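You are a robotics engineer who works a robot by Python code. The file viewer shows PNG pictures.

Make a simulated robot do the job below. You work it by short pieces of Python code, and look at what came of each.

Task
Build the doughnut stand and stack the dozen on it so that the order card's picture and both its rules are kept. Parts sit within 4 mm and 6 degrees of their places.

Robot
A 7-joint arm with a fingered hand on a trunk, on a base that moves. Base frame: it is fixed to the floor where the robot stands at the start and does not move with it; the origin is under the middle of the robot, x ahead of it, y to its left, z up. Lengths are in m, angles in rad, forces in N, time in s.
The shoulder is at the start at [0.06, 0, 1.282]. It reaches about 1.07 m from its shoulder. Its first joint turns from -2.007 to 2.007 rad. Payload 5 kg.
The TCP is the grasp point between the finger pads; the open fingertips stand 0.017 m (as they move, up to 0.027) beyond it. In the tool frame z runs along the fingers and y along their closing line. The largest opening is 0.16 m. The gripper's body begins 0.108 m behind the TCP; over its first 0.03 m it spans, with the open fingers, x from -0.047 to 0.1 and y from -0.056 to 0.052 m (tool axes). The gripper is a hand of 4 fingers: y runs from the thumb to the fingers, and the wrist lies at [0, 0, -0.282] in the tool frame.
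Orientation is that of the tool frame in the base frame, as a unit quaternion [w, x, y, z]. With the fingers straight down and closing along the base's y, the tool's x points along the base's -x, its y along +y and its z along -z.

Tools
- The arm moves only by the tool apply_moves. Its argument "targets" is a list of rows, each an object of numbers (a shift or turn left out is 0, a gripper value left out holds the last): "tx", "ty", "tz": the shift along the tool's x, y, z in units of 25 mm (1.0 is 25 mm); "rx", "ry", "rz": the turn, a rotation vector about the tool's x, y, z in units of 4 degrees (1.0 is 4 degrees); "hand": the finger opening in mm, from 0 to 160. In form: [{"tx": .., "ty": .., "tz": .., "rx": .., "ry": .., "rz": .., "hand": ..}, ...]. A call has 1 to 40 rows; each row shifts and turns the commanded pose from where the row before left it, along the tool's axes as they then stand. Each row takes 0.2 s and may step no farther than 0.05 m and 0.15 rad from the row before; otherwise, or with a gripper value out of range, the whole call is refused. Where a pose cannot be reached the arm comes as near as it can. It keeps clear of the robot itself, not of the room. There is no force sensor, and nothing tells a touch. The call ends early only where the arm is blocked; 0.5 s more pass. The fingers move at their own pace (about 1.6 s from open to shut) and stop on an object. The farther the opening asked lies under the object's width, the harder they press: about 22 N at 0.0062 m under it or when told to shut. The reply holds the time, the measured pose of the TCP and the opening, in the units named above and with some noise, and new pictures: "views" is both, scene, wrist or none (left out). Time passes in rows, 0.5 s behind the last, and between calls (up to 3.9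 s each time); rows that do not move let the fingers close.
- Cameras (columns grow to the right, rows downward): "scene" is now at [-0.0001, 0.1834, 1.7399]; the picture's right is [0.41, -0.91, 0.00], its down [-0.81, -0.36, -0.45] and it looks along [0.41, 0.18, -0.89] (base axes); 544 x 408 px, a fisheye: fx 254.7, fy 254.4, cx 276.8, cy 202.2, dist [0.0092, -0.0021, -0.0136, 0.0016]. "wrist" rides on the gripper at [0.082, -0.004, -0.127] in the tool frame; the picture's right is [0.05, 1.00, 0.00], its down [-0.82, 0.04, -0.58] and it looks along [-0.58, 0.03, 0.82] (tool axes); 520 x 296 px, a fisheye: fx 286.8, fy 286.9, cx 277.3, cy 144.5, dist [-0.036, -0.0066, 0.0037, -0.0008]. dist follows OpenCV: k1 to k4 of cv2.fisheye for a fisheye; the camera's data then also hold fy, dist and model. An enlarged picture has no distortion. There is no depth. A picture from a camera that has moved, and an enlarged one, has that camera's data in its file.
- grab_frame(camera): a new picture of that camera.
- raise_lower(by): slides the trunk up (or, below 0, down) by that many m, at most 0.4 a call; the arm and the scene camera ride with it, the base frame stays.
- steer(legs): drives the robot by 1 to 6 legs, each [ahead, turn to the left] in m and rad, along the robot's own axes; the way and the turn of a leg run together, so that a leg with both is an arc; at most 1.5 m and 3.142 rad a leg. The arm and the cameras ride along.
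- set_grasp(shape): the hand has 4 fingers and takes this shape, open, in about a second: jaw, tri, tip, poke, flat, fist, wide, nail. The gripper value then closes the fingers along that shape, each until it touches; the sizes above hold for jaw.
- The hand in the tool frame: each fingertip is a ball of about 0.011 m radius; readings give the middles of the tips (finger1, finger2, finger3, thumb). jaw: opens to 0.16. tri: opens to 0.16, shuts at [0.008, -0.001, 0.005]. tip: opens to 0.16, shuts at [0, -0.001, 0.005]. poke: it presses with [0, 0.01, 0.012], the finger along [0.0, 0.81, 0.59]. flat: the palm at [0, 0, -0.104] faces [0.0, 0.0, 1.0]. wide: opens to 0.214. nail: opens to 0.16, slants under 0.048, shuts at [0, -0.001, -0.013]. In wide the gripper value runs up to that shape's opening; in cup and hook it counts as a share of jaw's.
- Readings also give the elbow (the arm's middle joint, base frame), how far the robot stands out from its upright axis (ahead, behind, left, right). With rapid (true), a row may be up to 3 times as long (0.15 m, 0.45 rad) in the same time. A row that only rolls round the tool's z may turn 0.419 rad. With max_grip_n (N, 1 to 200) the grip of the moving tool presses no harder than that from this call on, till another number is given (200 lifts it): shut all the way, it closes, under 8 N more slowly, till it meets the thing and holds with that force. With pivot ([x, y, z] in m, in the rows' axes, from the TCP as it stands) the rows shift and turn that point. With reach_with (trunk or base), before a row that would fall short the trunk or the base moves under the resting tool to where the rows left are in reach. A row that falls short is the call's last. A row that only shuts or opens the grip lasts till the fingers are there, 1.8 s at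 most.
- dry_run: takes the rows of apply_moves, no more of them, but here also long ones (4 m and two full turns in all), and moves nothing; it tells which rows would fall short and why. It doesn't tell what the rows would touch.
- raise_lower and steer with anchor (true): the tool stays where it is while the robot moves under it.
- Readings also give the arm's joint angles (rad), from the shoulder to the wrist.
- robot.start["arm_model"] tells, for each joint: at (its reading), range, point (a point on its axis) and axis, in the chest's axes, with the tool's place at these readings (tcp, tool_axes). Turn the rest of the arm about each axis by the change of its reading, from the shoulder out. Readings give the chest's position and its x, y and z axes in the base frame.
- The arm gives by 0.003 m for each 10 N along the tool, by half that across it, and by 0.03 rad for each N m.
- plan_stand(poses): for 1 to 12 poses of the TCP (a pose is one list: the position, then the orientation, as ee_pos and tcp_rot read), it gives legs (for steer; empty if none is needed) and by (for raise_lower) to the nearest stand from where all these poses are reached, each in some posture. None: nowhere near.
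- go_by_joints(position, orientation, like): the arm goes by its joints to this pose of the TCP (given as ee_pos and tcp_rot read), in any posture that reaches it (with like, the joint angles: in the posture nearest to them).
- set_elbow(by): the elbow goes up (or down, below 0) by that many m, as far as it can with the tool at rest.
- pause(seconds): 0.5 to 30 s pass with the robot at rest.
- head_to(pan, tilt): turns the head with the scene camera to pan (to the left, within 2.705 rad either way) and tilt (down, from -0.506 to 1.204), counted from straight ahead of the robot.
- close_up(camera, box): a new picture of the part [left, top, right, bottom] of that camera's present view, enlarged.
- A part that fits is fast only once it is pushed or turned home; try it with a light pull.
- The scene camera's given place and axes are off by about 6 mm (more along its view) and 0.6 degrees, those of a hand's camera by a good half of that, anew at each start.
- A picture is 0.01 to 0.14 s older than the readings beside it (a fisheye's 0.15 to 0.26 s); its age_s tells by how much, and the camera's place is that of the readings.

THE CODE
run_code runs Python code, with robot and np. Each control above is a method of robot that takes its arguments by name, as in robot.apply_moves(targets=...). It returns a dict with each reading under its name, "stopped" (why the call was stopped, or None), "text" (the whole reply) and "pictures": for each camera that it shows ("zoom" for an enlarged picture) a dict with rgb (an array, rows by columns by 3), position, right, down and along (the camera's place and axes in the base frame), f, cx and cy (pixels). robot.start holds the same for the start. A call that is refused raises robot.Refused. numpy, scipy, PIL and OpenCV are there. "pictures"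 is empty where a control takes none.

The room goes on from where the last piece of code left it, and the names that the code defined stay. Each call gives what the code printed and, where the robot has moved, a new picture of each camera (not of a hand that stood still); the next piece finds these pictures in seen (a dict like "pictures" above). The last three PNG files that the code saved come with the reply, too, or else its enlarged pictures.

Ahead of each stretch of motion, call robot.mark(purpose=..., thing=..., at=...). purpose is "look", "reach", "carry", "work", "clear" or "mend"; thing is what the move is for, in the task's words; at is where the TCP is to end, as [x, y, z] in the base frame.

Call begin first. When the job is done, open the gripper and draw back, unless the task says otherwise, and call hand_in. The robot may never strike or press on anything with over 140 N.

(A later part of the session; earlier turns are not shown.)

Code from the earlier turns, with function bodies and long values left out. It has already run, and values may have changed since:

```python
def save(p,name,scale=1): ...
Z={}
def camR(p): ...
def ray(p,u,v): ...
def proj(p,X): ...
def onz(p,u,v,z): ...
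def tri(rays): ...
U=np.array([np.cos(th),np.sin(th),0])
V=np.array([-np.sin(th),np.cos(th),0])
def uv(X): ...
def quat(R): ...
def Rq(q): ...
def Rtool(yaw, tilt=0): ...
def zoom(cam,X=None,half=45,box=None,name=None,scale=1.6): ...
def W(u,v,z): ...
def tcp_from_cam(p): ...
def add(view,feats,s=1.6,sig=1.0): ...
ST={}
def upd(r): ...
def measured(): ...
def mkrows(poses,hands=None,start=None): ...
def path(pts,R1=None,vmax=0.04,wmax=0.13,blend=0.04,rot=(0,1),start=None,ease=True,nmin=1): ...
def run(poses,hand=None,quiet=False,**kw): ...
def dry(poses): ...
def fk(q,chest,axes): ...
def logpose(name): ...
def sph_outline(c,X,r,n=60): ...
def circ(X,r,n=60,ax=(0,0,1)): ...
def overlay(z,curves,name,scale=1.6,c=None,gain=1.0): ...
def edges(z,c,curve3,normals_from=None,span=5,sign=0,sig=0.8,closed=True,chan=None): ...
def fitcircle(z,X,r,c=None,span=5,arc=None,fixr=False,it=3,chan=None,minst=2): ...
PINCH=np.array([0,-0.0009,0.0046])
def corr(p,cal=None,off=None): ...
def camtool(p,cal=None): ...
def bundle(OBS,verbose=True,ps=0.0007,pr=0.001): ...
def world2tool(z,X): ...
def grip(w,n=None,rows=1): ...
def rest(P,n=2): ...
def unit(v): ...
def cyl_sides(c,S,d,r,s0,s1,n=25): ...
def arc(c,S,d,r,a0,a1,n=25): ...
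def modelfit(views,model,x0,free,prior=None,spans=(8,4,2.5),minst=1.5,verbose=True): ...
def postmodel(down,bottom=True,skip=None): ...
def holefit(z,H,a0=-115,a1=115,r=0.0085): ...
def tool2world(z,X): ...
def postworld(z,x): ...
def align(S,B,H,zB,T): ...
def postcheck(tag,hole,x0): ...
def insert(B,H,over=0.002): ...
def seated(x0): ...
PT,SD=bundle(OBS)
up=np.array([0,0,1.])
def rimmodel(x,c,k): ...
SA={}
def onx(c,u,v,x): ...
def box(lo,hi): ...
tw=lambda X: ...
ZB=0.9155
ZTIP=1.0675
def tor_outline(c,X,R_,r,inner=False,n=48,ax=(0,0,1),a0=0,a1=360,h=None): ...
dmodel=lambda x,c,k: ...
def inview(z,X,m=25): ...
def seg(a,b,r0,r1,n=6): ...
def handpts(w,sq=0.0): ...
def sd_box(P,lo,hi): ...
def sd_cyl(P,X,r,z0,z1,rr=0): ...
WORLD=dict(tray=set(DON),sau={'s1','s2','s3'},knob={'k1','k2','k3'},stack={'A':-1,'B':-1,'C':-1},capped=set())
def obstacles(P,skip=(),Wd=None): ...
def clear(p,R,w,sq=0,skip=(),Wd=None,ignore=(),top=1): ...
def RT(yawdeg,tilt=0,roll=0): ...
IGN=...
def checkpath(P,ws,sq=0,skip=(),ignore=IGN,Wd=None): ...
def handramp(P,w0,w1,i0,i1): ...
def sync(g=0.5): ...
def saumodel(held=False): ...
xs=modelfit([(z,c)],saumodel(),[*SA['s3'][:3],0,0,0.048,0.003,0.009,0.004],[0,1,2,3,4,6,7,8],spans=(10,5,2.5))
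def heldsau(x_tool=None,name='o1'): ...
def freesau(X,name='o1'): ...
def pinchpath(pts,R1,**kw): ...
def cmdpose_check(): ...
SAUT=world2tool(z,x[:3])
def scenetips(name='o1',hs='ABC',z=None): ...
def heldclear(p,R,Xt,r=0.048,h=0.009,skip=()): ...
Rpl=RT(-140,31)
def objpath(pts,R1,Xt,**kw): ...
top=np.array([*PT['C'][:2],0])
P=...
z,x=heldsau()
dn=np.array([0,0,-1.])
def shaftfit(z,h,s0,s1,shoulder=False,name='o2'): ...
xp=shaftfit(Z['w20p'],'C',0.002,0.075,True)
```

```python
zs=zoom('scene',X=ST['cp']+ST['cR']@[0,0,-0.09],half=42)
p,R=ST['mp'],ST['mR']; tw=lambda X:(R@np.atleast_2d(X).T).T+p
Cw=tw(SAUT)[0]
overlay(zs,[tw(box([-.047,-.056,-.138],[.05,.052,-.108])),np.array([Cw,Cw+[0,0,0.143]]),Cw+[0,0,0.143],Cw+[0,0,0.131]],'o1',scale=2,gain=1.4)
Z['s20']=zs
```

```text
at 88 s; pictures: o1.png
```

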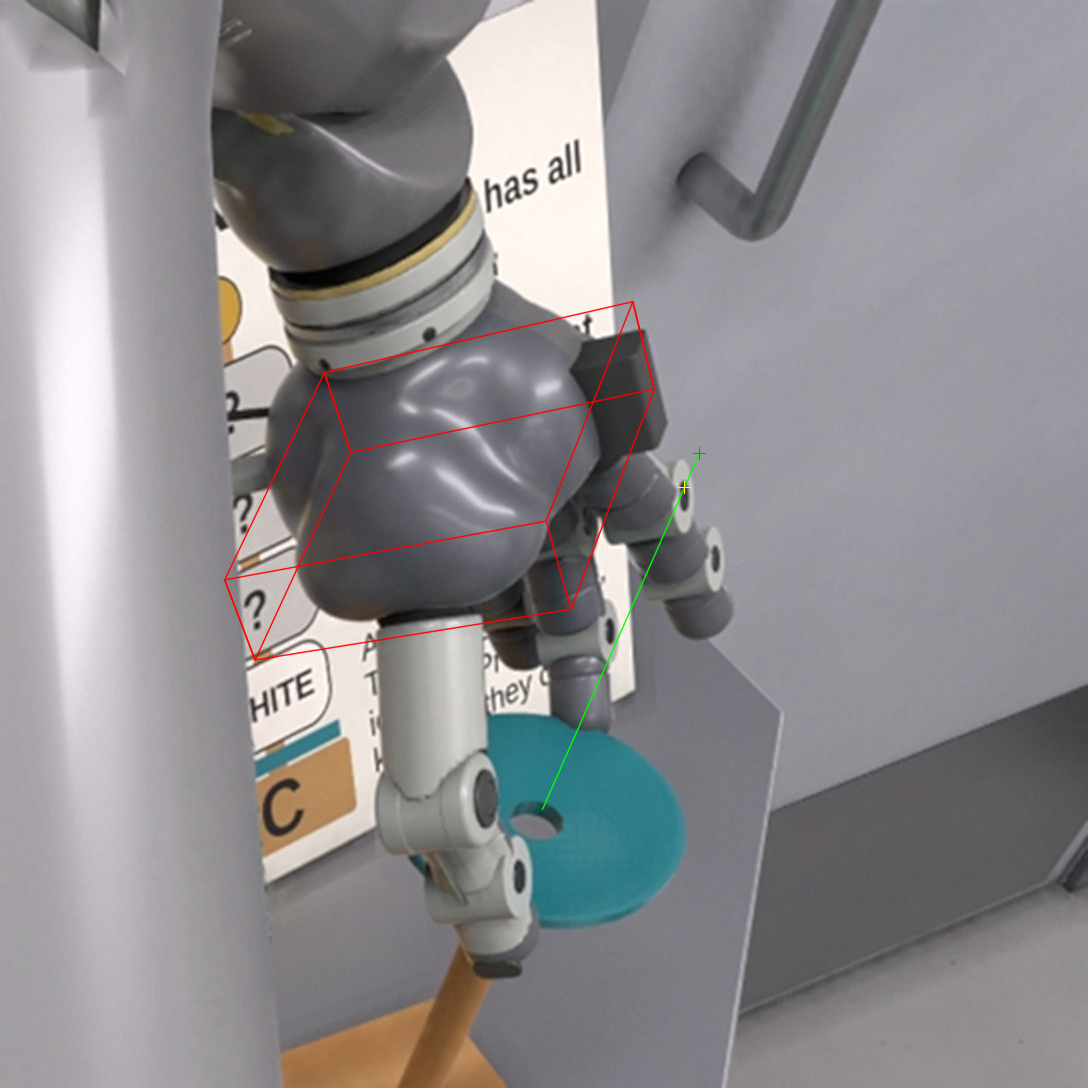

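```python
d=xp-x[:3]; p0=ST['cp']+[d[0],d[1],0]
P=rest(path([p0-[0,0,0.012],p0+[0,0,d[2]+0.0115]],None,vmax=0.01,blend=0.005),3)
run(P); logpose('w21')
z,x=heldsau(name=None)
Z['w21p']=zp=zoom('wrist',box=[225,0,325,100]); xp2=shaftfit(zp,'C',0.022,0.06,False,name=None)
zt=zoom('wrist',box=[240,85,300,145]); c=corr(zt)
tm=lambda x,c,k:[circ(x[:3],0.0036,30)]+cyl_sides(c,x[:3],dn,0.005,0.0025,0.004,4)
xt=modelfit([(zt,c)],tm,[xp2[0],xp2[1],ZTIP],[0,1,2],spans=(10,5,2.5))
print('shaft-saucer',1000*uv(xp2-x[:3]),'tip-saucer',1000*uv(xt-x[:3]))
overlay(zt,tm(xt,c,0)+[circ(x[:3]-[0,0,0.0028],0.0089)],'o1',gain=1.5)
```

```text
t 89.9 rows 8 tcp uvz [ 0.5741 -0.0133  1.0714] err mm [0.5 1.1 0.8] read mm [ 0.9  0.3 -0.9] rot err deg [ 0.11 -0.08  0.05] w 0.0861 q [0.155, 0.801, -0.611, 1.618, -0.431, 1.117, -0.005]
n 124 median px 0.13 sd [0.08 0.12 0.09 1.07 1.17]
saucer [ 0.5708 -0.0118  1.0672] tilt deg (u,v) [0.9698 1.0791] rel pinch [-0.0009  0.0024 -0.0002] tool [ 0.0009 -0.0033  0.0043]
n 62 median px 0.12 sd [0.09 0.14]
n 38 median px 0.32 sd [0.3  0.47 0.29]
shaft-saucer [  0.895   -0.3826 -11.7269] tip-saucer [-1.2153 -2.1284 -0.2311]
at 90 s; pictures: scene, wrist, o1.png
```

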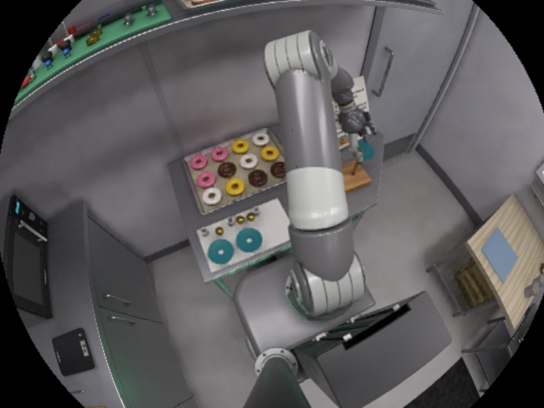

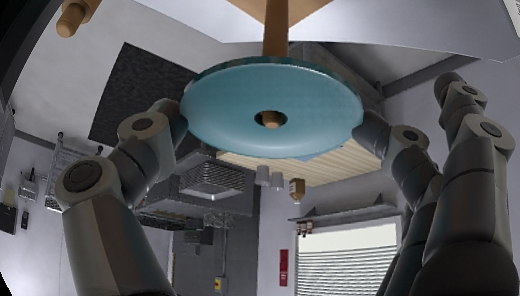

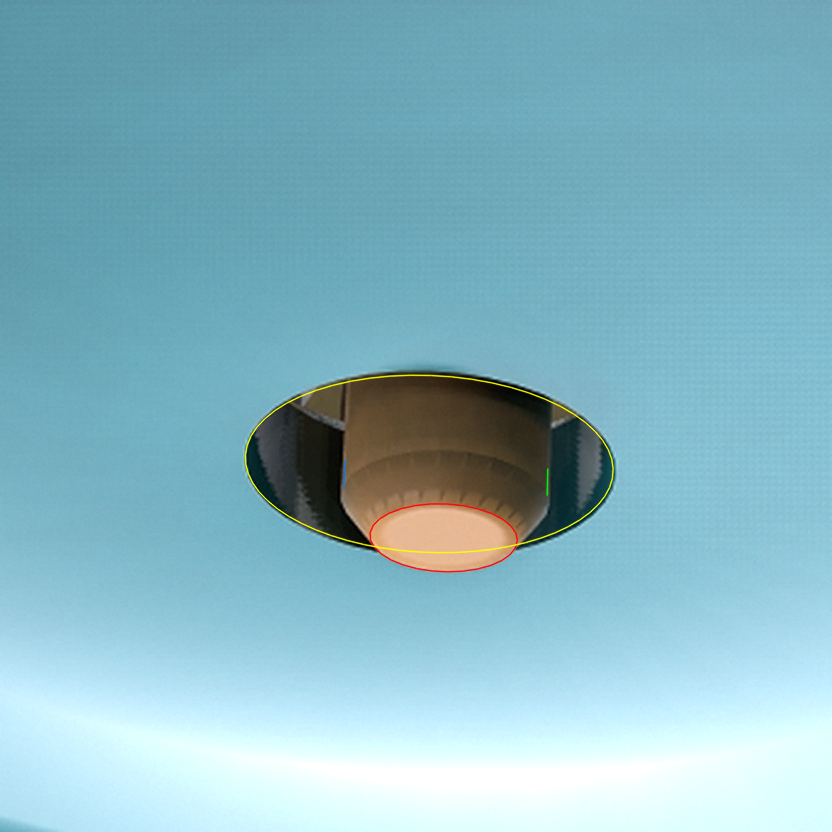

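```python
def thread(x,xp,zend,slow=(0.001,0.004,0.009,0.016),vmax=0.02):
    d=xp-x[:3]; p0=ST['cp']+[d[0],d[1],0]; D=x[2]-zend
    dz=list(slow); 
    rem=D-dz[-1]; n=int(np.ceil((rem-0.012)/vmax))+1
    w=np.array([0.6]+[1.0]*(n-1)+[0.5,0.22]); dz+=list(dz[-1]+rem*np.cumsum(w)/w.sum())
    return [(p0-[0,0,a],ST['cR']) for a in dz]
P=thread(x,xp2,0.9295)
print(len(P),min([clear(p,R,0.09,1.15,ignore=IGN+[('body','postC')]) for p,R in P]),min([clear(p,R,0.09,1.15) for p,R in P]))
run(rest(P,2)); logpose('w22')
z,x=heldsau(); print(ST['tips'])
zs=zoom('scene',X=PT['C']+[0,0,0.08],half=40,name='b')
```

```text
13 (12.4, 'spare', 'board') (1.3, 'finger', 'board')
t 93.0 rows 15 tcp uvz [ 0.5749 -0.014   0.934 ] err mm [0.4 0.8 1.2] read mm [-0.3 -0.2  1.1] rot err deg [-0.14 -0.09  0.18] w 0.0862 q [0.204, 1.042, -0.538, 1.583, -0.321, 0.897, 0.145]
n 109 median px 0.15 sd [0.09 0.13 0.09 1.   1.16]
saucer [ 0.5716 -0.0124  0.9299] tilt deg (u,v) [0.6752 1.2533] rel pinch [-0.0009  0.0025 -0.0002] tool [ 0.0009 -0.0034  0.0043]
[[ 0.03    0.0963  0.0043]
 [-0.0003  0.0505  0.0057]
 [-0.0297  0.0981  0.0042]
 [ 0.     -0.0604  0.0033]]
at 93 s; pictures: scene, wrist, o1.png, b.png
```

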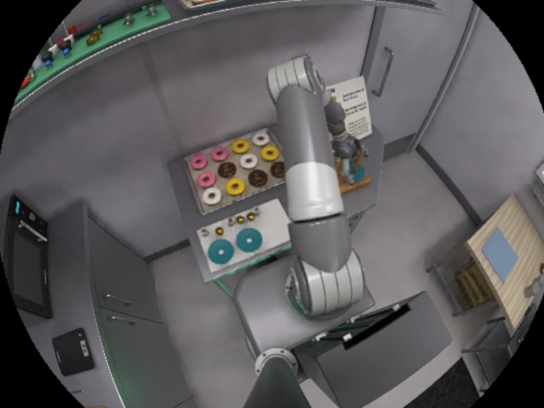

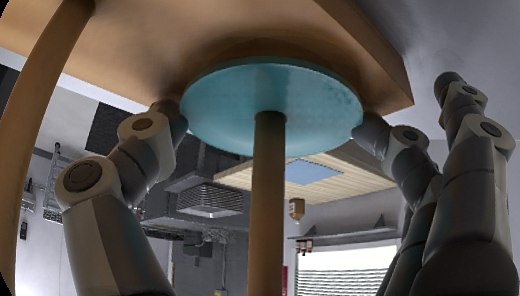

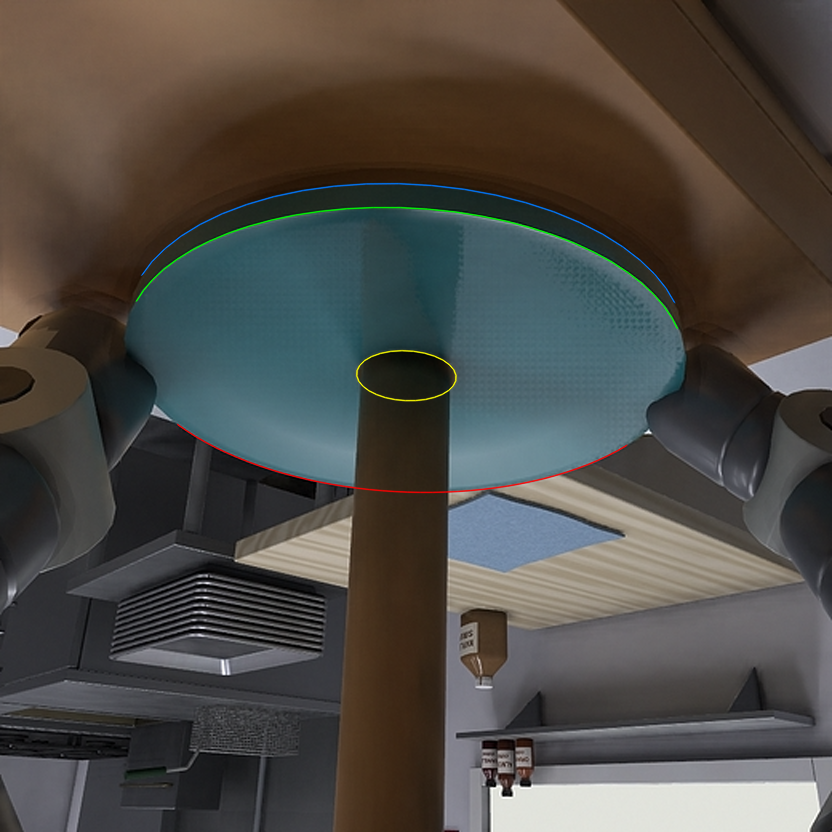

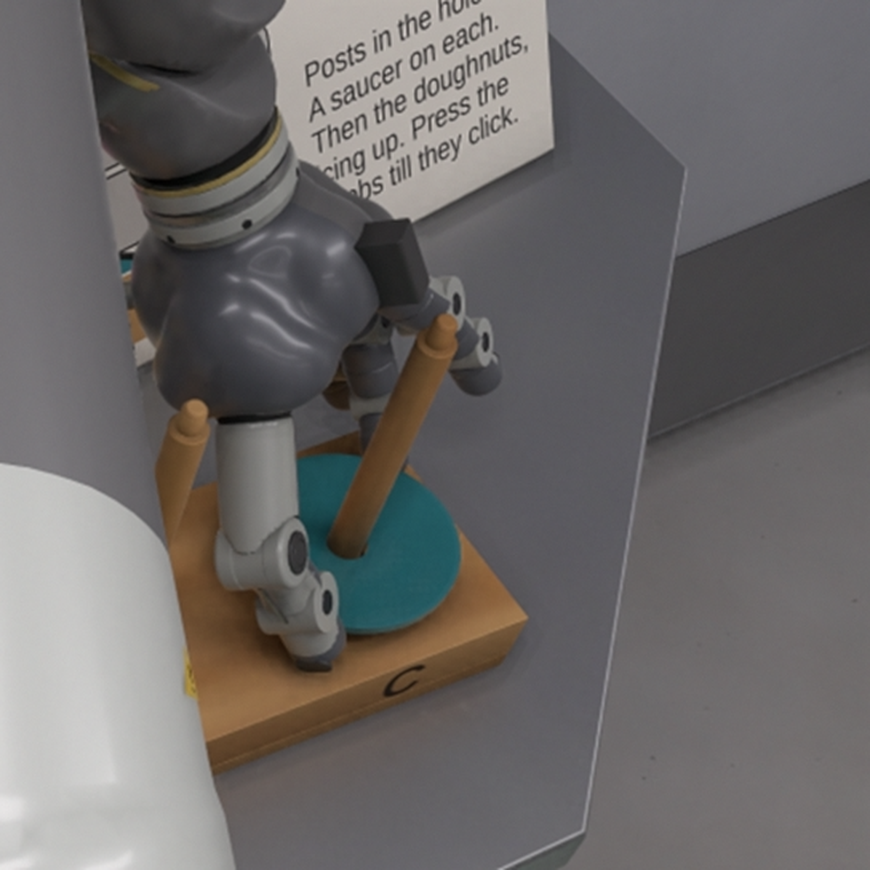

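```python
ZM=0.892
_obs=obstacles
for yaw in (-232,-235,-238,-241,-244):
    R=RT(yaw,31); pc=np.array([*SA['s2'][:2],0.9056])+0.002*R[:,1]
    print(yaw,clear(pc-R@PINCH,R,0.103,0,['s2'],None,IGN,top=2),clear(pc-R@PINCH,R,0.088,1.1,['s2'],None,IGN,top=3))
for yaw in (-235,-240,-245,-250):
    R=RT(yaw,31); pc=np.array([*SA['s1'][:2],0.9056])+0.002*R[:,1]
    print('s1',yaw,clear(pc-R@PINCH,R,0.103,0,['s2','s1'],None,IGN,top=2),clear(pc-R@PINCH,R,0.088,1.1,['s2','s1'],None,IGN,top=3))
def go(P,ws,sq=0,skip=(),held=None,need=3,ignore=IGN,first=0,nrest=3,**kw):
    """check room and reach, then move"""
    wl=[ws]*len(P) if np.isscalar(ws) else ws
    c_=[(clear(p,R,w/1000,sq,skip,None,ignore),i) for i,((p,R),w) in enumerate(zip(P,wl))][first:]; c_.sort()
    print('rows',len(P),'least room',c_[:3])
    ok=c_[0][0][0]>=need
    if held is not None:
        h_=sorted([(heldclear(p,R,*held,skip=skip),i) for i,(p,R) in enumerate(P)]); print('held room',h_[:3]); ok&=h_[0][0][0]>=-1
    t=robot.dry_run(targets=mkrows(P[:40]))['text']
    if not t.startswith('every row is in reach'): print(t); ok=False
    if not ok: print('NOT MOVED'); return None
    P=rest(P,nrest); hands=None if sq>0 else [float(w) for w in wl]+[None]*nrest
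    if hands is not None:
        for i in range(len(wl)-1,0,-1):
            if wl[i]==wl[i-1]: hands[i]=None
    r=run(P,hand=hands,**kw)
    if 'out of reach' in r['text'] or 'block' in r['text']: print(r['text'])
    return r
Rs2=RT(-240,31); pc2=np.array([*SA['s2'][:2],0.9056])+0.002*Rs2[:,1]
pc=ST['cp']+ST['cR']@PINCH
P=pinchpath([[pc[0],pc[1],1.14],W(0.50,0.30,1.15),pc2+[0,0,0.12],pc2+[0,0,0.004]],Rs2,vmax=0.042,blend=[0.045,0.1,0.06],rot=(0.25,0.82))
WORLD['stack']['C']=0
print(len(P),[clear(p,R,0.106,0,['s2'],None,IGN+[('body','postC'),('finger','sauC'),('thumb','sauC')]) for p,R in P]); dry(P)
```

```text
-232 [(9.8, 'thumb', 'k2'), (11.1, 'spare', 'mat')] [(-8.9, 'spare', 'mat'), (-2.0, 'spare', 'table'), (10.1, 'thumb', 'k2')]
-235 [(7.0, 'thumb', 'k2'), (11.6, 'thumb', 'cupp2')] [(-5.9, 'spare', 'mat'), (-2.0, 'spare', 'table'), (7.7, 'thumb', 'k2')]
-238 [(4.3, 'thumb', 'k2'), (10.7, 'thumb', 'cupp2')] [(-2.6, 'spare', 'mat'), (-2.0, 'spare', 'table'), (5.4, 'thumb', 'k2')]
-241 [(1.9, 'thumb', 'k2'), (10.1, 'thumb', 'cupp2')] [(-1.7, 'spare', 'table'), (0.5, 'spare', 'mat'), (3.4, 'thumb', 'k2')]
-244 [(-0.3, 'thumb', 'k2'), (9.9, 'thumb', 'cupp2')] [(-0.1, 'spare', 'table'), (1.6, 'thumb', 'k2'), (3.7, 'spare', 'mat')]
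s1 -235 [(11.3, 'thumb', 'cupp1'), (13.7, 'spare', 'mat')] [(-5.8, 'spare', 'mat'), (-2.0, 'spare', 'table'), (15.8, 'thumb', 'cupp1')]
s1 -240 [(9.5, 'thumb', 'cupp1'), (16.2, 'thumb', 'k1')] [(-1.9, 'spare', 'table'), (-0.5, 'spare', 'mat'), (14.8, 'thumb', 'cupp1')]
s1 -245 [(8.6, 'thumb', 'cupp1'), (11.4, 'thumb', 'k1')] [(0.7, 'spare', 'table'), (4.7, 'spare', 'mat'), (10.8, 'thumb', 'k1')]
s1 -250 [(6.5, 'thumb', 'k1'), (8.4, 'thumb', 'cupp1')] [(4.7, 'spare', 'table'), (6.3, 'thumb', 'k1'), (9.5, 'spare', 'mat')]
32 [(22.1, 'thumb', 'postB'), (22.1, 'thumb', 'postB'), (22.1, 'thumb', 'postB'), (22.1, 'thumb', 'postB'), (22.1, 'thumb', 'postB'), (24.8, 'thumb', 'postB'), (32.4, 'thumb', 'postB'), (43.6, 'thumb', 'postC'), (56.8, 'thumb', 'postC'), (69.7, 'finger', 'postC'), (64.6, 'finger', 'postC'), (65.8, 'finger', 'postC'), (77.1, 'spare', 'postC'), (70.9, 'finger', 'postB'), (75.4, 'finger', 'postB'), (74.0, 'spare', 'postB'), (81.0, 'spare', 'postB'), (99.3, 'spare', 'postB'), (98.1, 'spare', 'postA'), (103.5, 'spare', 'postA'), (108.7, 'cam', 'postA'), (101.0, 'cam', 'postA'), (101.5, 'cam', 'postA'), (106.4, 'thumb', 'k2'), (82.2, 'thumb', 'k2'), (59.0, 'thumb', 'k2'), (39.1, 'thumb', 'k2'), (24.5, 'thumb', 'k2'), (15.6, 'thumb', 'k2'), (9.4, 'thumb', 'k2'), (5.8, 'thumb', 'k2'), (4.7, 'thumb', 'k2')]
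every row is in reach
fingertips at the last pose, as now bent (base frame): [[0.28, 0.525, 0.894], [0.292, 0.576, 0.908], [0.241, 0.559, 0.925], [0.369, 0.657, 0.91]]
at 93 s; pictures: scene, wrist
```

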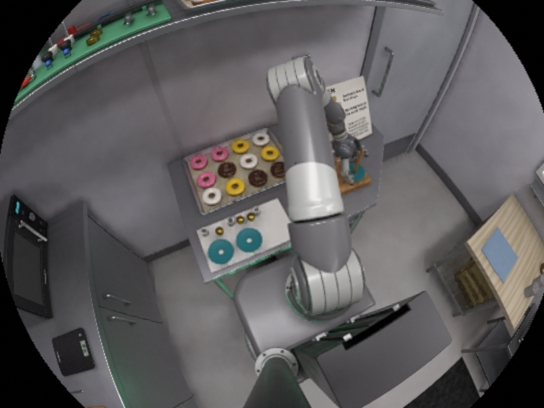

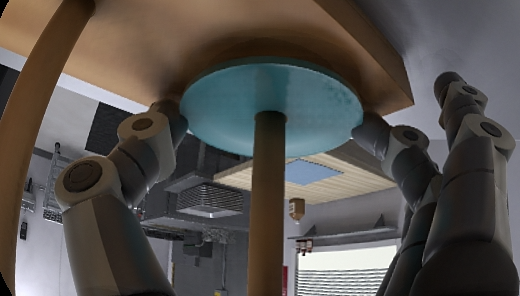

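```python
robot.mark(purpose='clear',thing='saucer',at=(ST['cp']+[0,0,0.18]).tolist())
run([(ST['cp'],ST['cR'])],hand=[103],quiet=True); sync()
Rs2=RT(-239,31); pc2=np.array([*SA['s2'][:2],0.9056])+0.0025*Rs2[:,1]
pc=ST['cp']+ST['cR']@PINCH
P=pinchpath([[pc[0],pc[1],1.125],W(0.50,0.30,1.125),pc2+[0,0,0.11],pc2+[0,0,0.012]],Rs2,vmax=0.045,wmax=0.145,blend=[0.045,0.1,0.06],rot=(0.2,0.88))
robot.mark(purpose='reach',thing='saucer',at=(pc2-Rs2@PINCH).tolist())
r=go(P,103,skip=['s2'],ignore=IGN+[('body','postC'),('finger','sauC'),('thumb','sauC')])
if r: sync(); z,x,d=freesau(SA['s2'][:3]); zs=zoom('scene',X=PT['B']+[0,0,0.06],name='b')
```

```text
rows 24 least room [((10.2, 'thumb', 'k2'), 23), ((12.3, 'thumb', 'k2'), 22), ((18.5, 'thumb', 'k2'), 21)]
t 99.7 rows 27 tcp uvz [0.4923 0.4898 0.9202] err mm [ 0.2  1.9 -1.3] read mm [-0.1  1.9 -0.7] rot err deg [-0.03  0.07  0.13] w 0.1021 q [-0.421, 0.836, -0.565, 2.295, 0.86, 1.11, 1.119]
n 134 median px 0.1 sd [0.08 0.07 0.07 0.95 0.94]
saucer [0.4914 0.4921 0.9005] tilt [ 0.0046 -0.0724] rel pinch [-0.0004 -0.0002 -0.0158] tool [ 0.0081 -0.0004  0.0182]
at 100 s; pictures: scene, wrist, o1.png, b.png
```

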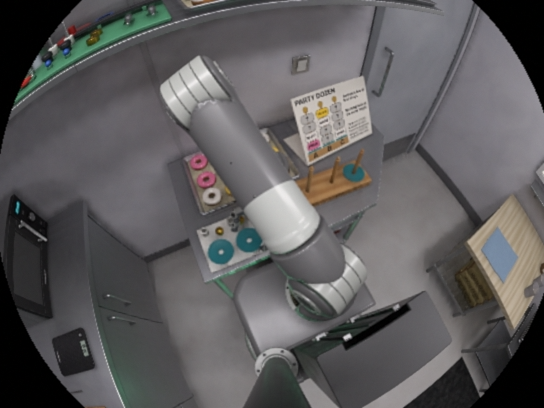

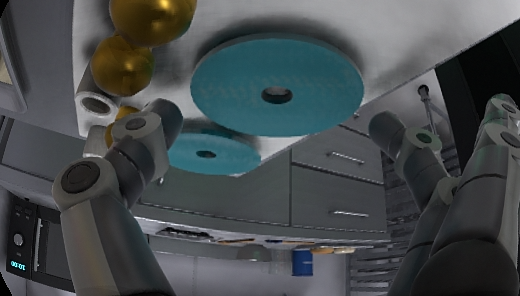

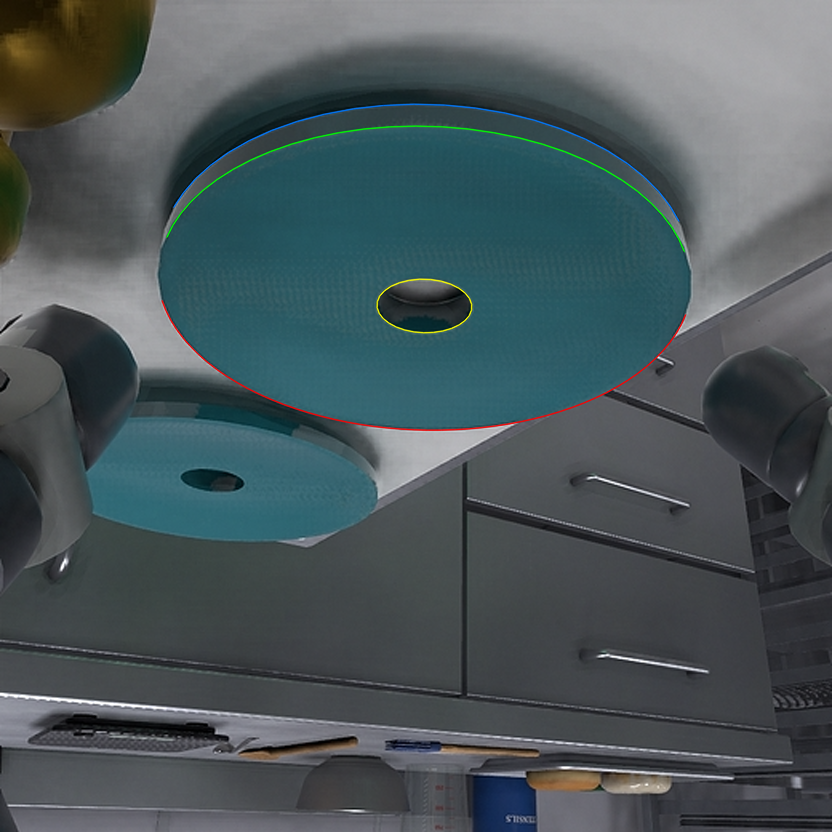

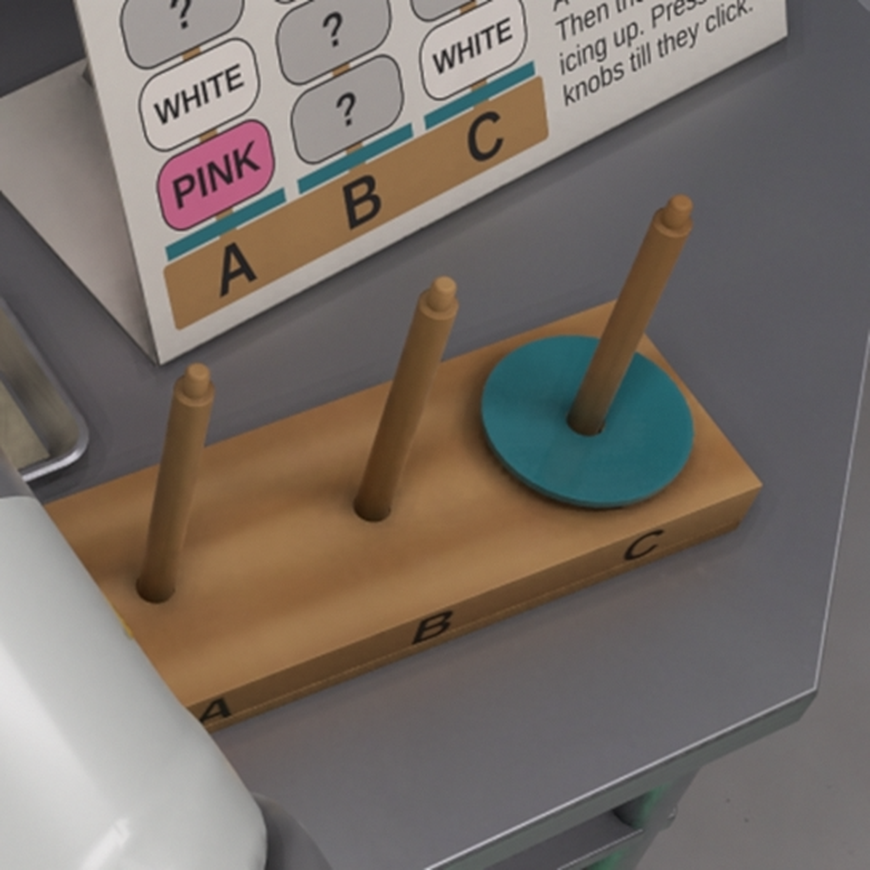

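```python
p=ST['cp']+d+[0,0,0.0045]+0.002*ST['cR'][:,1]
run(rest(path([p],None,vmax=0.006),3)); print(ST['tips'])
z,x,d=freesau(x[:3])
```

```text
t 100.8 rows 5 tcp uvz [0.4895 0.4878 0.9094] err mm [-0.5  0.1 -0.3] read mm [-2.  -0.2 -1.1] rot err deg [ 0.13 -0.03  0.08] w 0.1022 q [-0.401, 0.867, -0.548, 2.292, 0.894, 1.094, 1.087]
[[ 0.0301  0.1257 -0.0148]
 [-0.0001  0.0617  0.0064]
 [-0.0305  0.125  -0.0148]
 [-0.0002 -0.064   0.004 ]]
n 134 median px 0.13 sd [0.08 0.07 0.07 0.89 0.86]
saucer [0.4917 0.4919 0.9016] tilt [ 0.0479 -0.0695] rel pinch [ 0.0026  0.0017 -0.0038] tool [ 0.0019 -0.004   0.0079]
at 101 s; pictures: scene, wrist, o1.png
```

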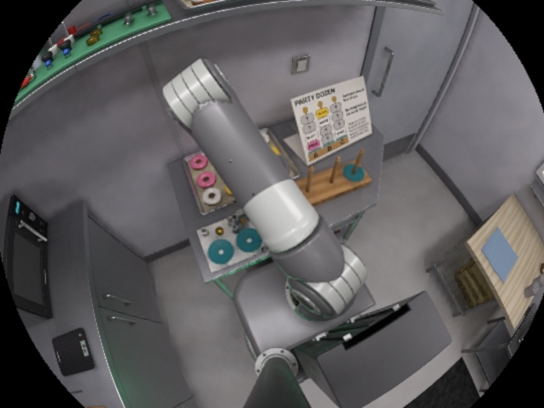

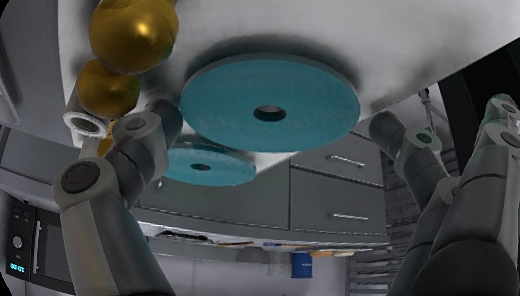

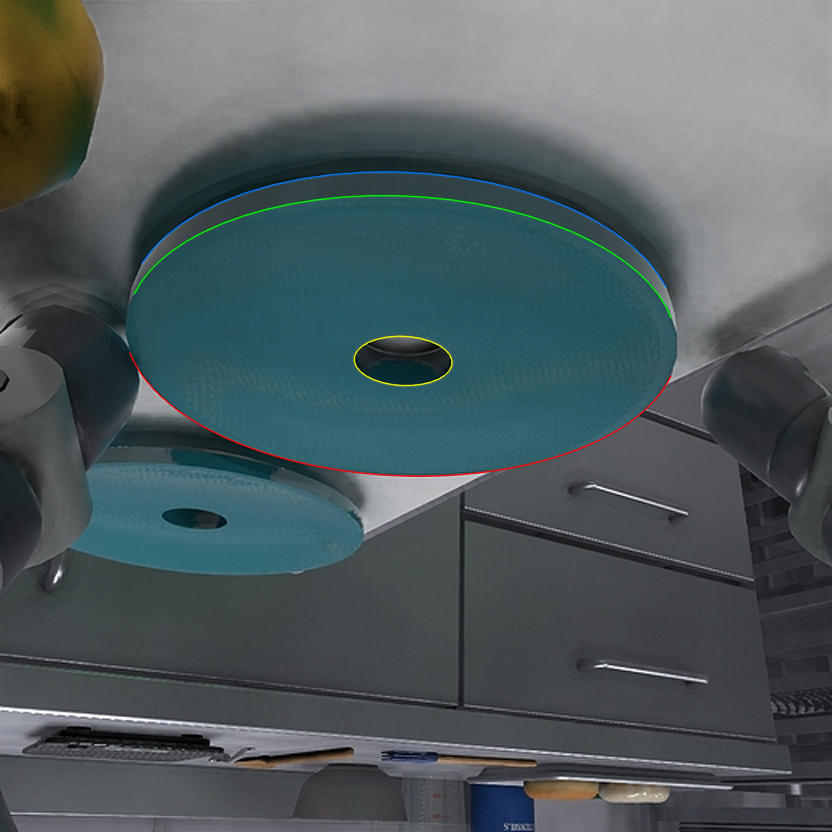

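```python
grip(0,8,rows=3); print(ST['tips'])
SAUT=world2tool(z,x[:3]); z,x=heldsau(name=None); SAUT=world2tool(z,x[:3])
if 0.084<ST['w']<0.093:
    robot.mark(purpose='carry',thing='saucer',at=[*PT['B'][:2],0.934]); p0=ST['cp'].copy()
    run([(p0+[0,0,dz],ST['cR']) for dz in (0.002,0.006,0.011,0.014,0.014,0.014)]); print(ST['tips'])
    z,x=heldsau()
```

```text
t 102.1 w 0.093 tips [[-0.0005, 0.0566, 0.0065], [0.0002, -0.0583, 0.0038]] read mm [-1.1 -0.5 -0. ]
[[ 0.0291  0.116  -0.0078]
 [-0.0005  0.0566  0.0065]
 [-0.03    0.1153 -0.007 ]
 [ 0.0002 -0.0583  0.0038]]
n 124 median px 0.12 sd [0.12 0.1  0.1  1.07 1.02]
saucer [0.4904 0.4885 0.9018] tilt deg (u,v) [ 0.0545 -0.0477] rel pinch [-0.0006 -0.0007 -0.0039] tool [ 0.0022 -0.0001  0.0078]
at 102 s; pictures: scene, wrist, 215_zoom.png
```

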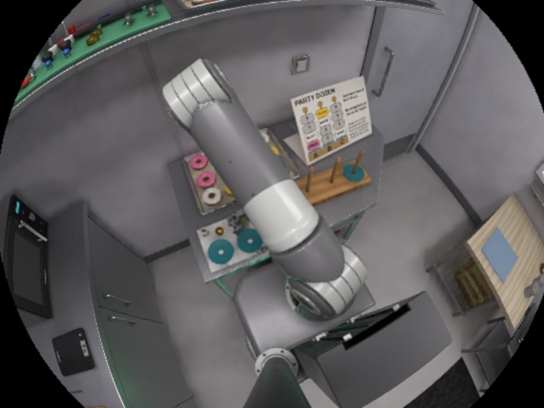

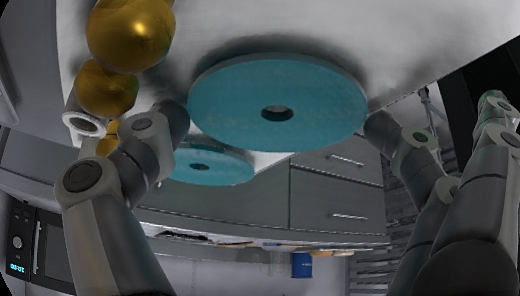

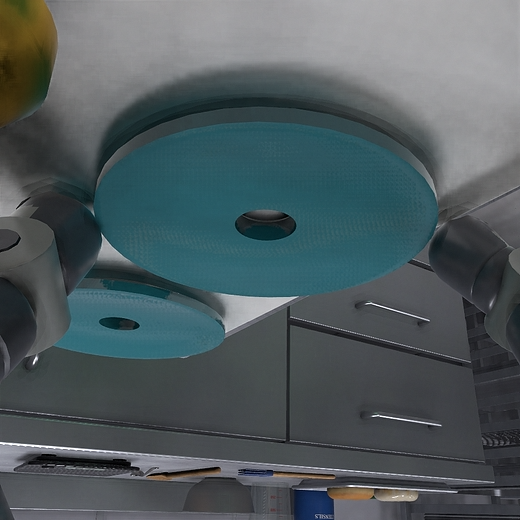

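```python
z,x=heldsau()
p=robot.grab_frame(camera='wrist')['pictures']['wrist']; save(p,'a.png',2)
print(cmdpose_check()[0])
```

```text
n 124 median px 0.12 sd [0.12 0.1  0.1  1.08 1.02]
saucer [0.4904 0.4885 0.9018] tilt deg (u,v) [ 0.0562 -0.0511] rel pinch [-0.0006 -0.0007 -0.0039] tool [ 0.0022 -0.0001  0.0078]
every row is in reach
fingertips at the last pose, as now bent (base frame): [[0.27, 0.503, 0.899], [0.286, 0.569, 0.903], [0.232, 0.538, 0.929], [0.363, 0.653, 0.905]]
at 102 s; pictures: scene, wrist, o1.png, a.png
```

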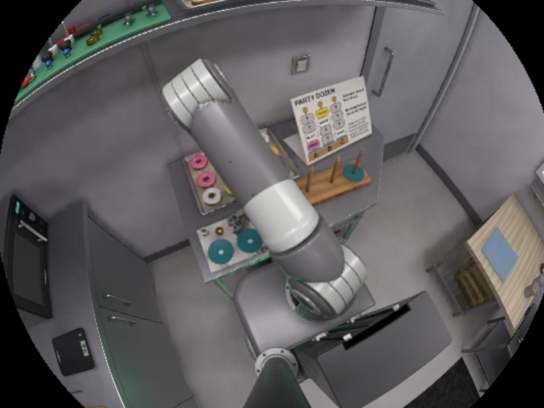

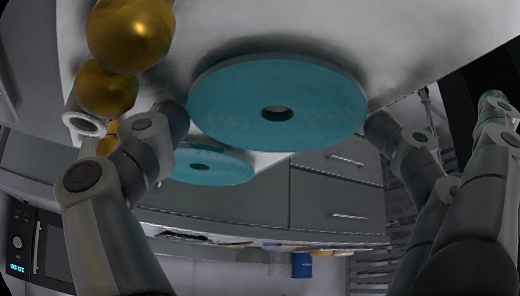

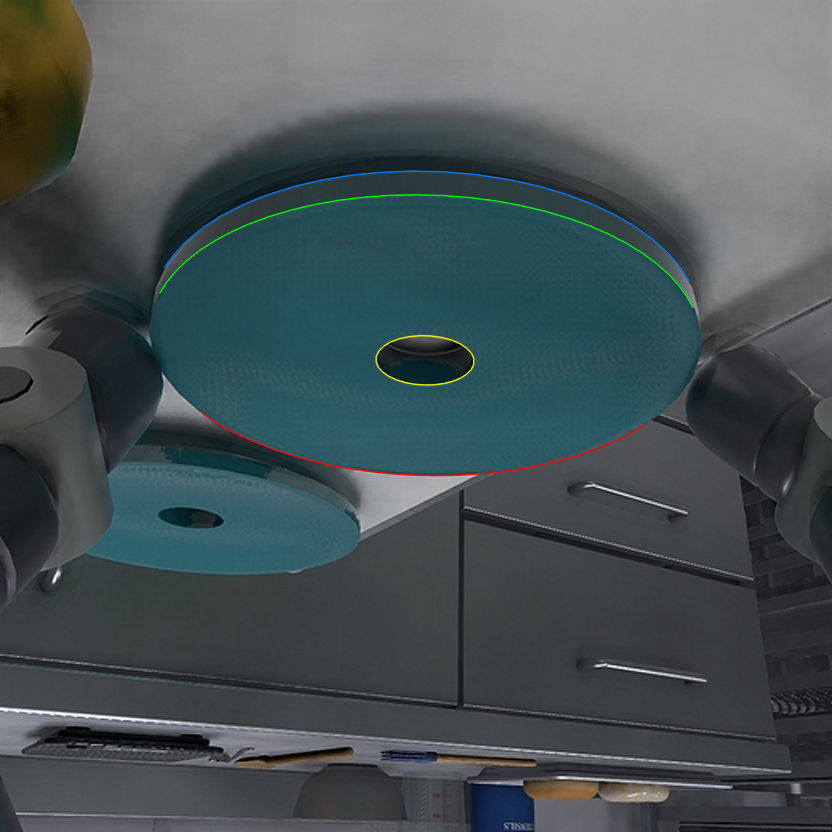

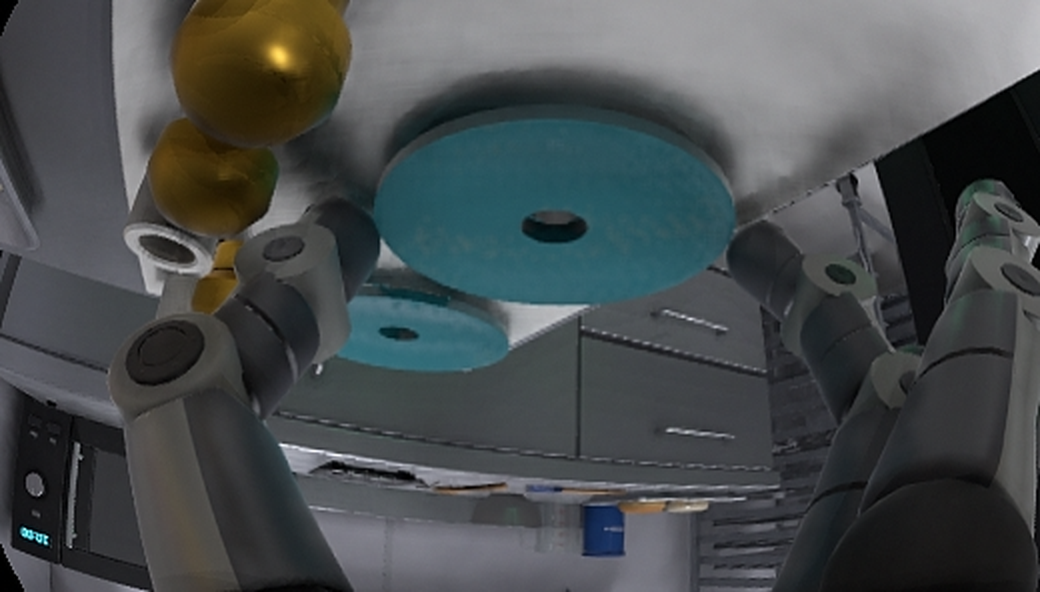

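```python
upd(robot.pause(seconds=0.8)); print(ST['w'],ST['tips'])
z,x=heldsau(name=None); SAUT=world2tool(z,x[:3])
if 0.084<ST['w']<0.0945:
    robot.mark(purpose='carry',thing='saucer',at=[*PT['B'][:2],0.934]); p0=ST['cp'].copy()
    run([(p0+[0,0,dz],ST['cR']) for dz in (0.002,0.006,0.011,0.014,0.014,0.014)]); print(ST['tips'])
    z,x=heldsau()
```

```text
0.0901 [[ 0.0304  0.1039  0.0006]
 [-0.0008  0.0547  0.0059]
 [-0.0306  0.0989  0.0028]
 [ 0.0002 -0.0583  0.0038]]
n 124 median px 0.1 sd [0.12 0.1  0.1  1.07 1.02]
saucer [0.4908 0.4887 0.9012] tilt deg (u,v) [ 0.0287 -0.0621] rel pinch [-0.0004 -0.0006 -0.0046] tool [ 0.0027 -0.0003  0.0084]
t 104.6 rows 6 tcp uvz [0.4912 0.4871 0.923 ] err mm [ 1.2 -0.5 -0.7] read mm [ 0.  -1.6 -1.2] rot err deg [-0.18 -0.12  0.04] w 0.0583 q [-0.415, 0.833, -0.569, 2.3, 0.853, 1.11, 1.117]
[[ 0.0299  0.1228 -0.0138]
 [ 0.0002  0.0372  0.006 ]
 [-0.03    0.1229 -0.0126]
 [ 0.     -0.0443  0.0038]]
n 59 median px 0.94 sd [0.21 0.22 0.19 2.16 1.89]
saucer [0.4971 0.4797 0.921 ] tilt deg (u,v) [-1.9594  6.8192] rel pinch [ 0.0064 -0.0099  0.0019] tool [ 0.0091 -0.0013 -0.0032]
at 105 s; pictures: scene, wrist, o1.png
```

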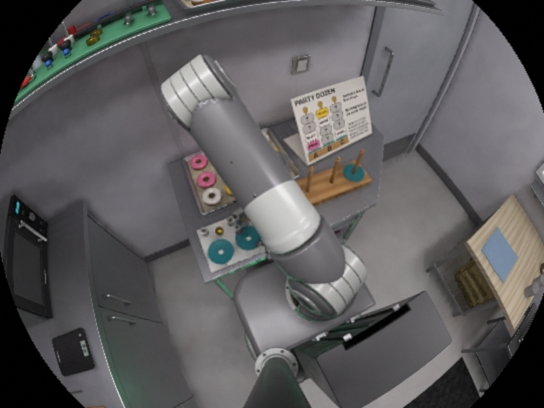

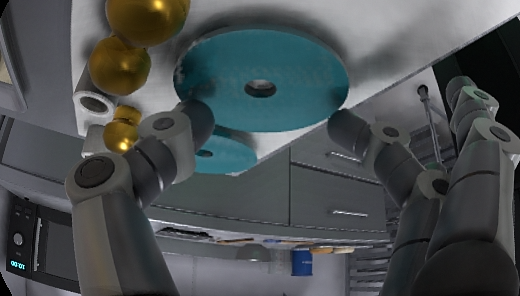

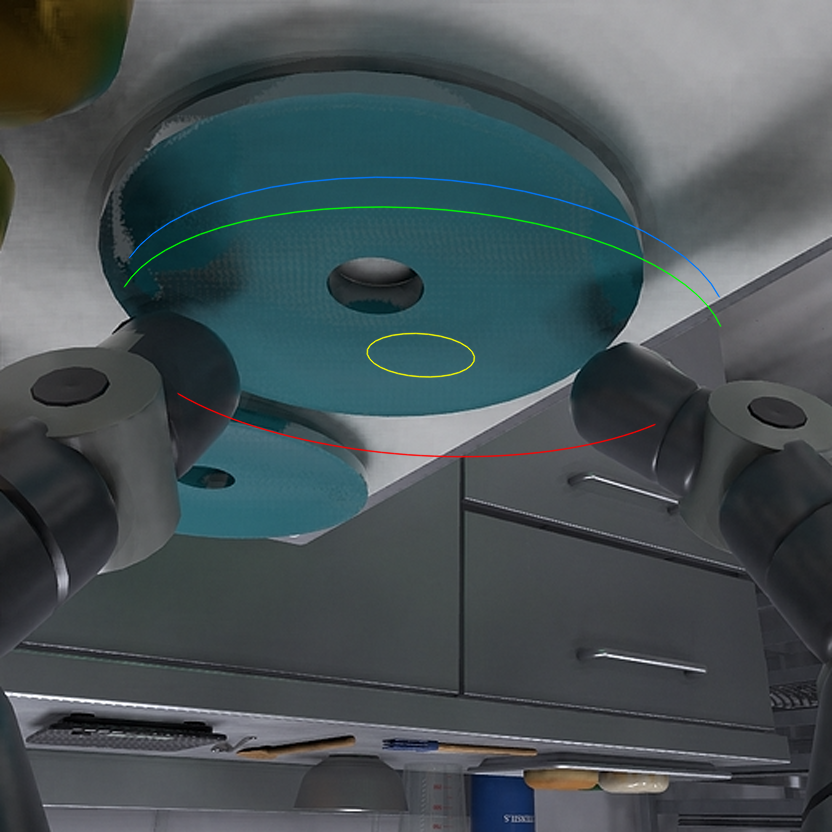

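```python
z=zoom('wrist',box=[140,0,380,150]); c=corr(z)
X0=onz(c,*proj(c,onz(corr(dict(seen['wrist'],cam='wrist')),261,88,0.898))[0],0.898)
x=modelfit([(z,c)],saumodel(),[*X0[:2],0.901,0,0,0.048,*xs[6:]],[0,1,2],spans=(10,5,2)); print('s2 now',uv(x[:3])); SA['s2'][:2]=x[:2]+W(0.001,0.001,0)[:2]
overlay(z,saumodel()(x,c,0),'o1')
_o=obstacles
def obstacles(P,skip=(),Wd=None):
    o=_o(P,skip,Wd); Q=np.stack([P@U,P@V,P[:,2]],1)
    if 'table' in o: o['table']=sd_box(Q,[0.418,-0.35,0.85],[1.02,0.699,0.8815])
    return o
for yaw in (-226,-230,-234):
    for uc,vc in [(0.464,0.634),(0.462,0.637),(0.460,0.640)]:
        R=RT(yaw,31); p=W(uc,vc,0.9005)-R@PINCH
        print(yaw,uc,vc,clear(p,R,0.088,1.15,['s1'],top=2),clear(p,R,0.103,0,['s1']))
for yaw in (-243,-246,-249):
    R=RT(yaw,31); pc=np.array([*SA['s1'][:2],0.9056])+0.001*R[:,1]
    print('s1',yaw,clear(pc-R@PINCH,R,0.103,0,['s1'],None,IGN,top=2),clear(pc-R@PINCH,R,0.088,1.1,['s1'],None,IGN,top=3))
```

```text
n 122 median px 0.2 sd [0.05 0.05 0.07]
s2 now [0.5002 0.4911 0.9018]
-226 0.464 0.634 [(-4.0, 'spare', 'table'), (1.4, 'finger', 'mat')] (6.0, 'thumb', 'mat')
-226 0.462 0.637 [(-2.4, 'spare', 'table'), (3.1, 'finger', 'mat')] (7.1, 'thumb', 'table')
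-226 0.46 0.64 [(-1.0, 'spare', 'table'), (4.8, 'finger', 'mat')] (7.1, 'thumb', 'table')
-230 0.464 0.634 [(-0.4, 'thumb', 'mat'), (0.4, 'spare', 'table')] (3.1, 'thumb', 'mat')
-230 0.462 0.637 [(1.7, 'thumb', 'mat'), (2.1, 'spare', 'table')] (5.7, 'thumb', 'mat')
-230 0.46 0.64 [(3.8, 'spare', 'table'), (4.1, 'thumb', 'mat')] (7.1, 'thumb', 'table')
-234 0.464 0.634 [(-2.2, 'thumb', 'mat'), (5.1, 'spare', 'table')] (0.4, 'thumb', 'mat')
-234 0.462 0.637 [(-0.5, 'thumb', 'mat'), (6.6, 'spare', 'table')] (2.7, 'thumb', 'mat')
-234 0.46 0.64 [(1.6, 'thumb', 'mat'), (7.1, 'thumb', 'table')] (5.2, 'thumb', 'mat')
s1 -243 [(7.9, 'thumb', 'cupp1'), (13.6, 'thumb', 'k1')] [(-2.4, 'spare', 'table'), (2.0, 'spare', 'mat'), (12.8, 'thumb', 'k1')]
s1 -246 [(7.4, 'thumb', 'cupp1'), (10.6, 'thumb', 'k1')] [(-1.3, 'spare', 'table'), (5.0, 'spare', 'mat'), (10.0, 'thumb', 'k1')]
s1 -249 [(7.3, 'thumb', 'cupp1'), (7.5, 'thumb', 'k1')] [(0.6, 'spare', 'table'), (7.2, 'thumb', 'k1'), (7.7, 'spare', 'mat')]
at 107 s; pictures: o1.png
```

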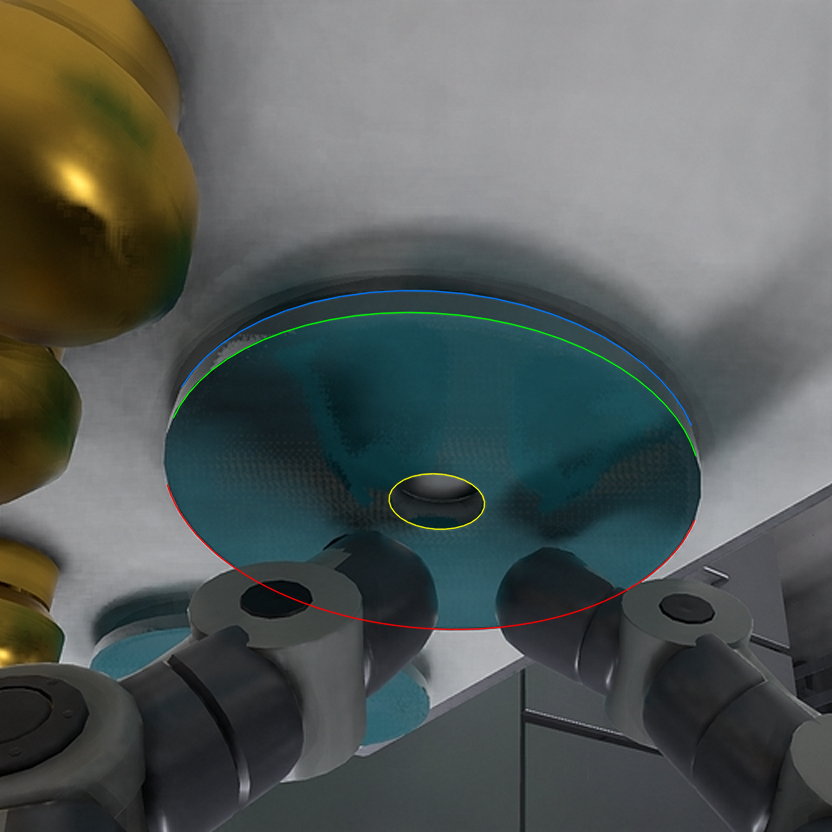

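```python
sync()
Rs1=RT(-248,31); pc1=np.array([*SA['s1'][:2],0.9062])+W(0.0005,0,0)
pc=ST['cp']+ST['cR']@PINCH
P=pinchpath([pc+[0,0,0.028],pc1+[0,0,0.04],pc1],Rs1,vmax=0.024,blend=0.022,rot=(0.1,0.8))
ws=handramp(P,60,106,0,3)
robot.mark(purpose='reach',thing='saucer',at=P[-1][0].tolist())
r=go(P,ws,skip=['s1'],need=2)
if r: sync(); print(ST['tips']); z,x,d=freesau(SA['s1'][:3])
```

```text
rows 10 least room [((4.6, 'thumb', 'cupp1'), 9), ((5.3, 'thumb', 'cupp1'), 8), ((9.9, 'thumb', 'cupp1'), 7)]
t 109.3 rows 13 tcp uvz [0.4944 0.5977 0.9095] err mm [ 0.2 -1.1 -0.7] read mm [-1.1  1.  -1.4] rot err deg [ 0.02 -0.12 -0.32] w 0.1042 q [-0.63, 0.831, -0.489, 2.34, 1.185, 1.051, 1.271]
[[ 0.0305  0.1255 -0.0154]
 [ 0.0002  0.0622  0.0064]
 [-0.0297  0.1253 -0.015 ]
 [ 0.     -0.0656  0.0051]]
n 134 median px 0.12 sd [0.07 0.09 0.07 0.85 0.95]
saucer [0.493  0.6011 0.9016] tilt [ 0.0614 -0.0724] rel pinch [-0.0014  0.0009 -0.004 ] tool [0.0009 0.     0.0087]
at 109 s; pictures: scene, wrist, o1.png
```

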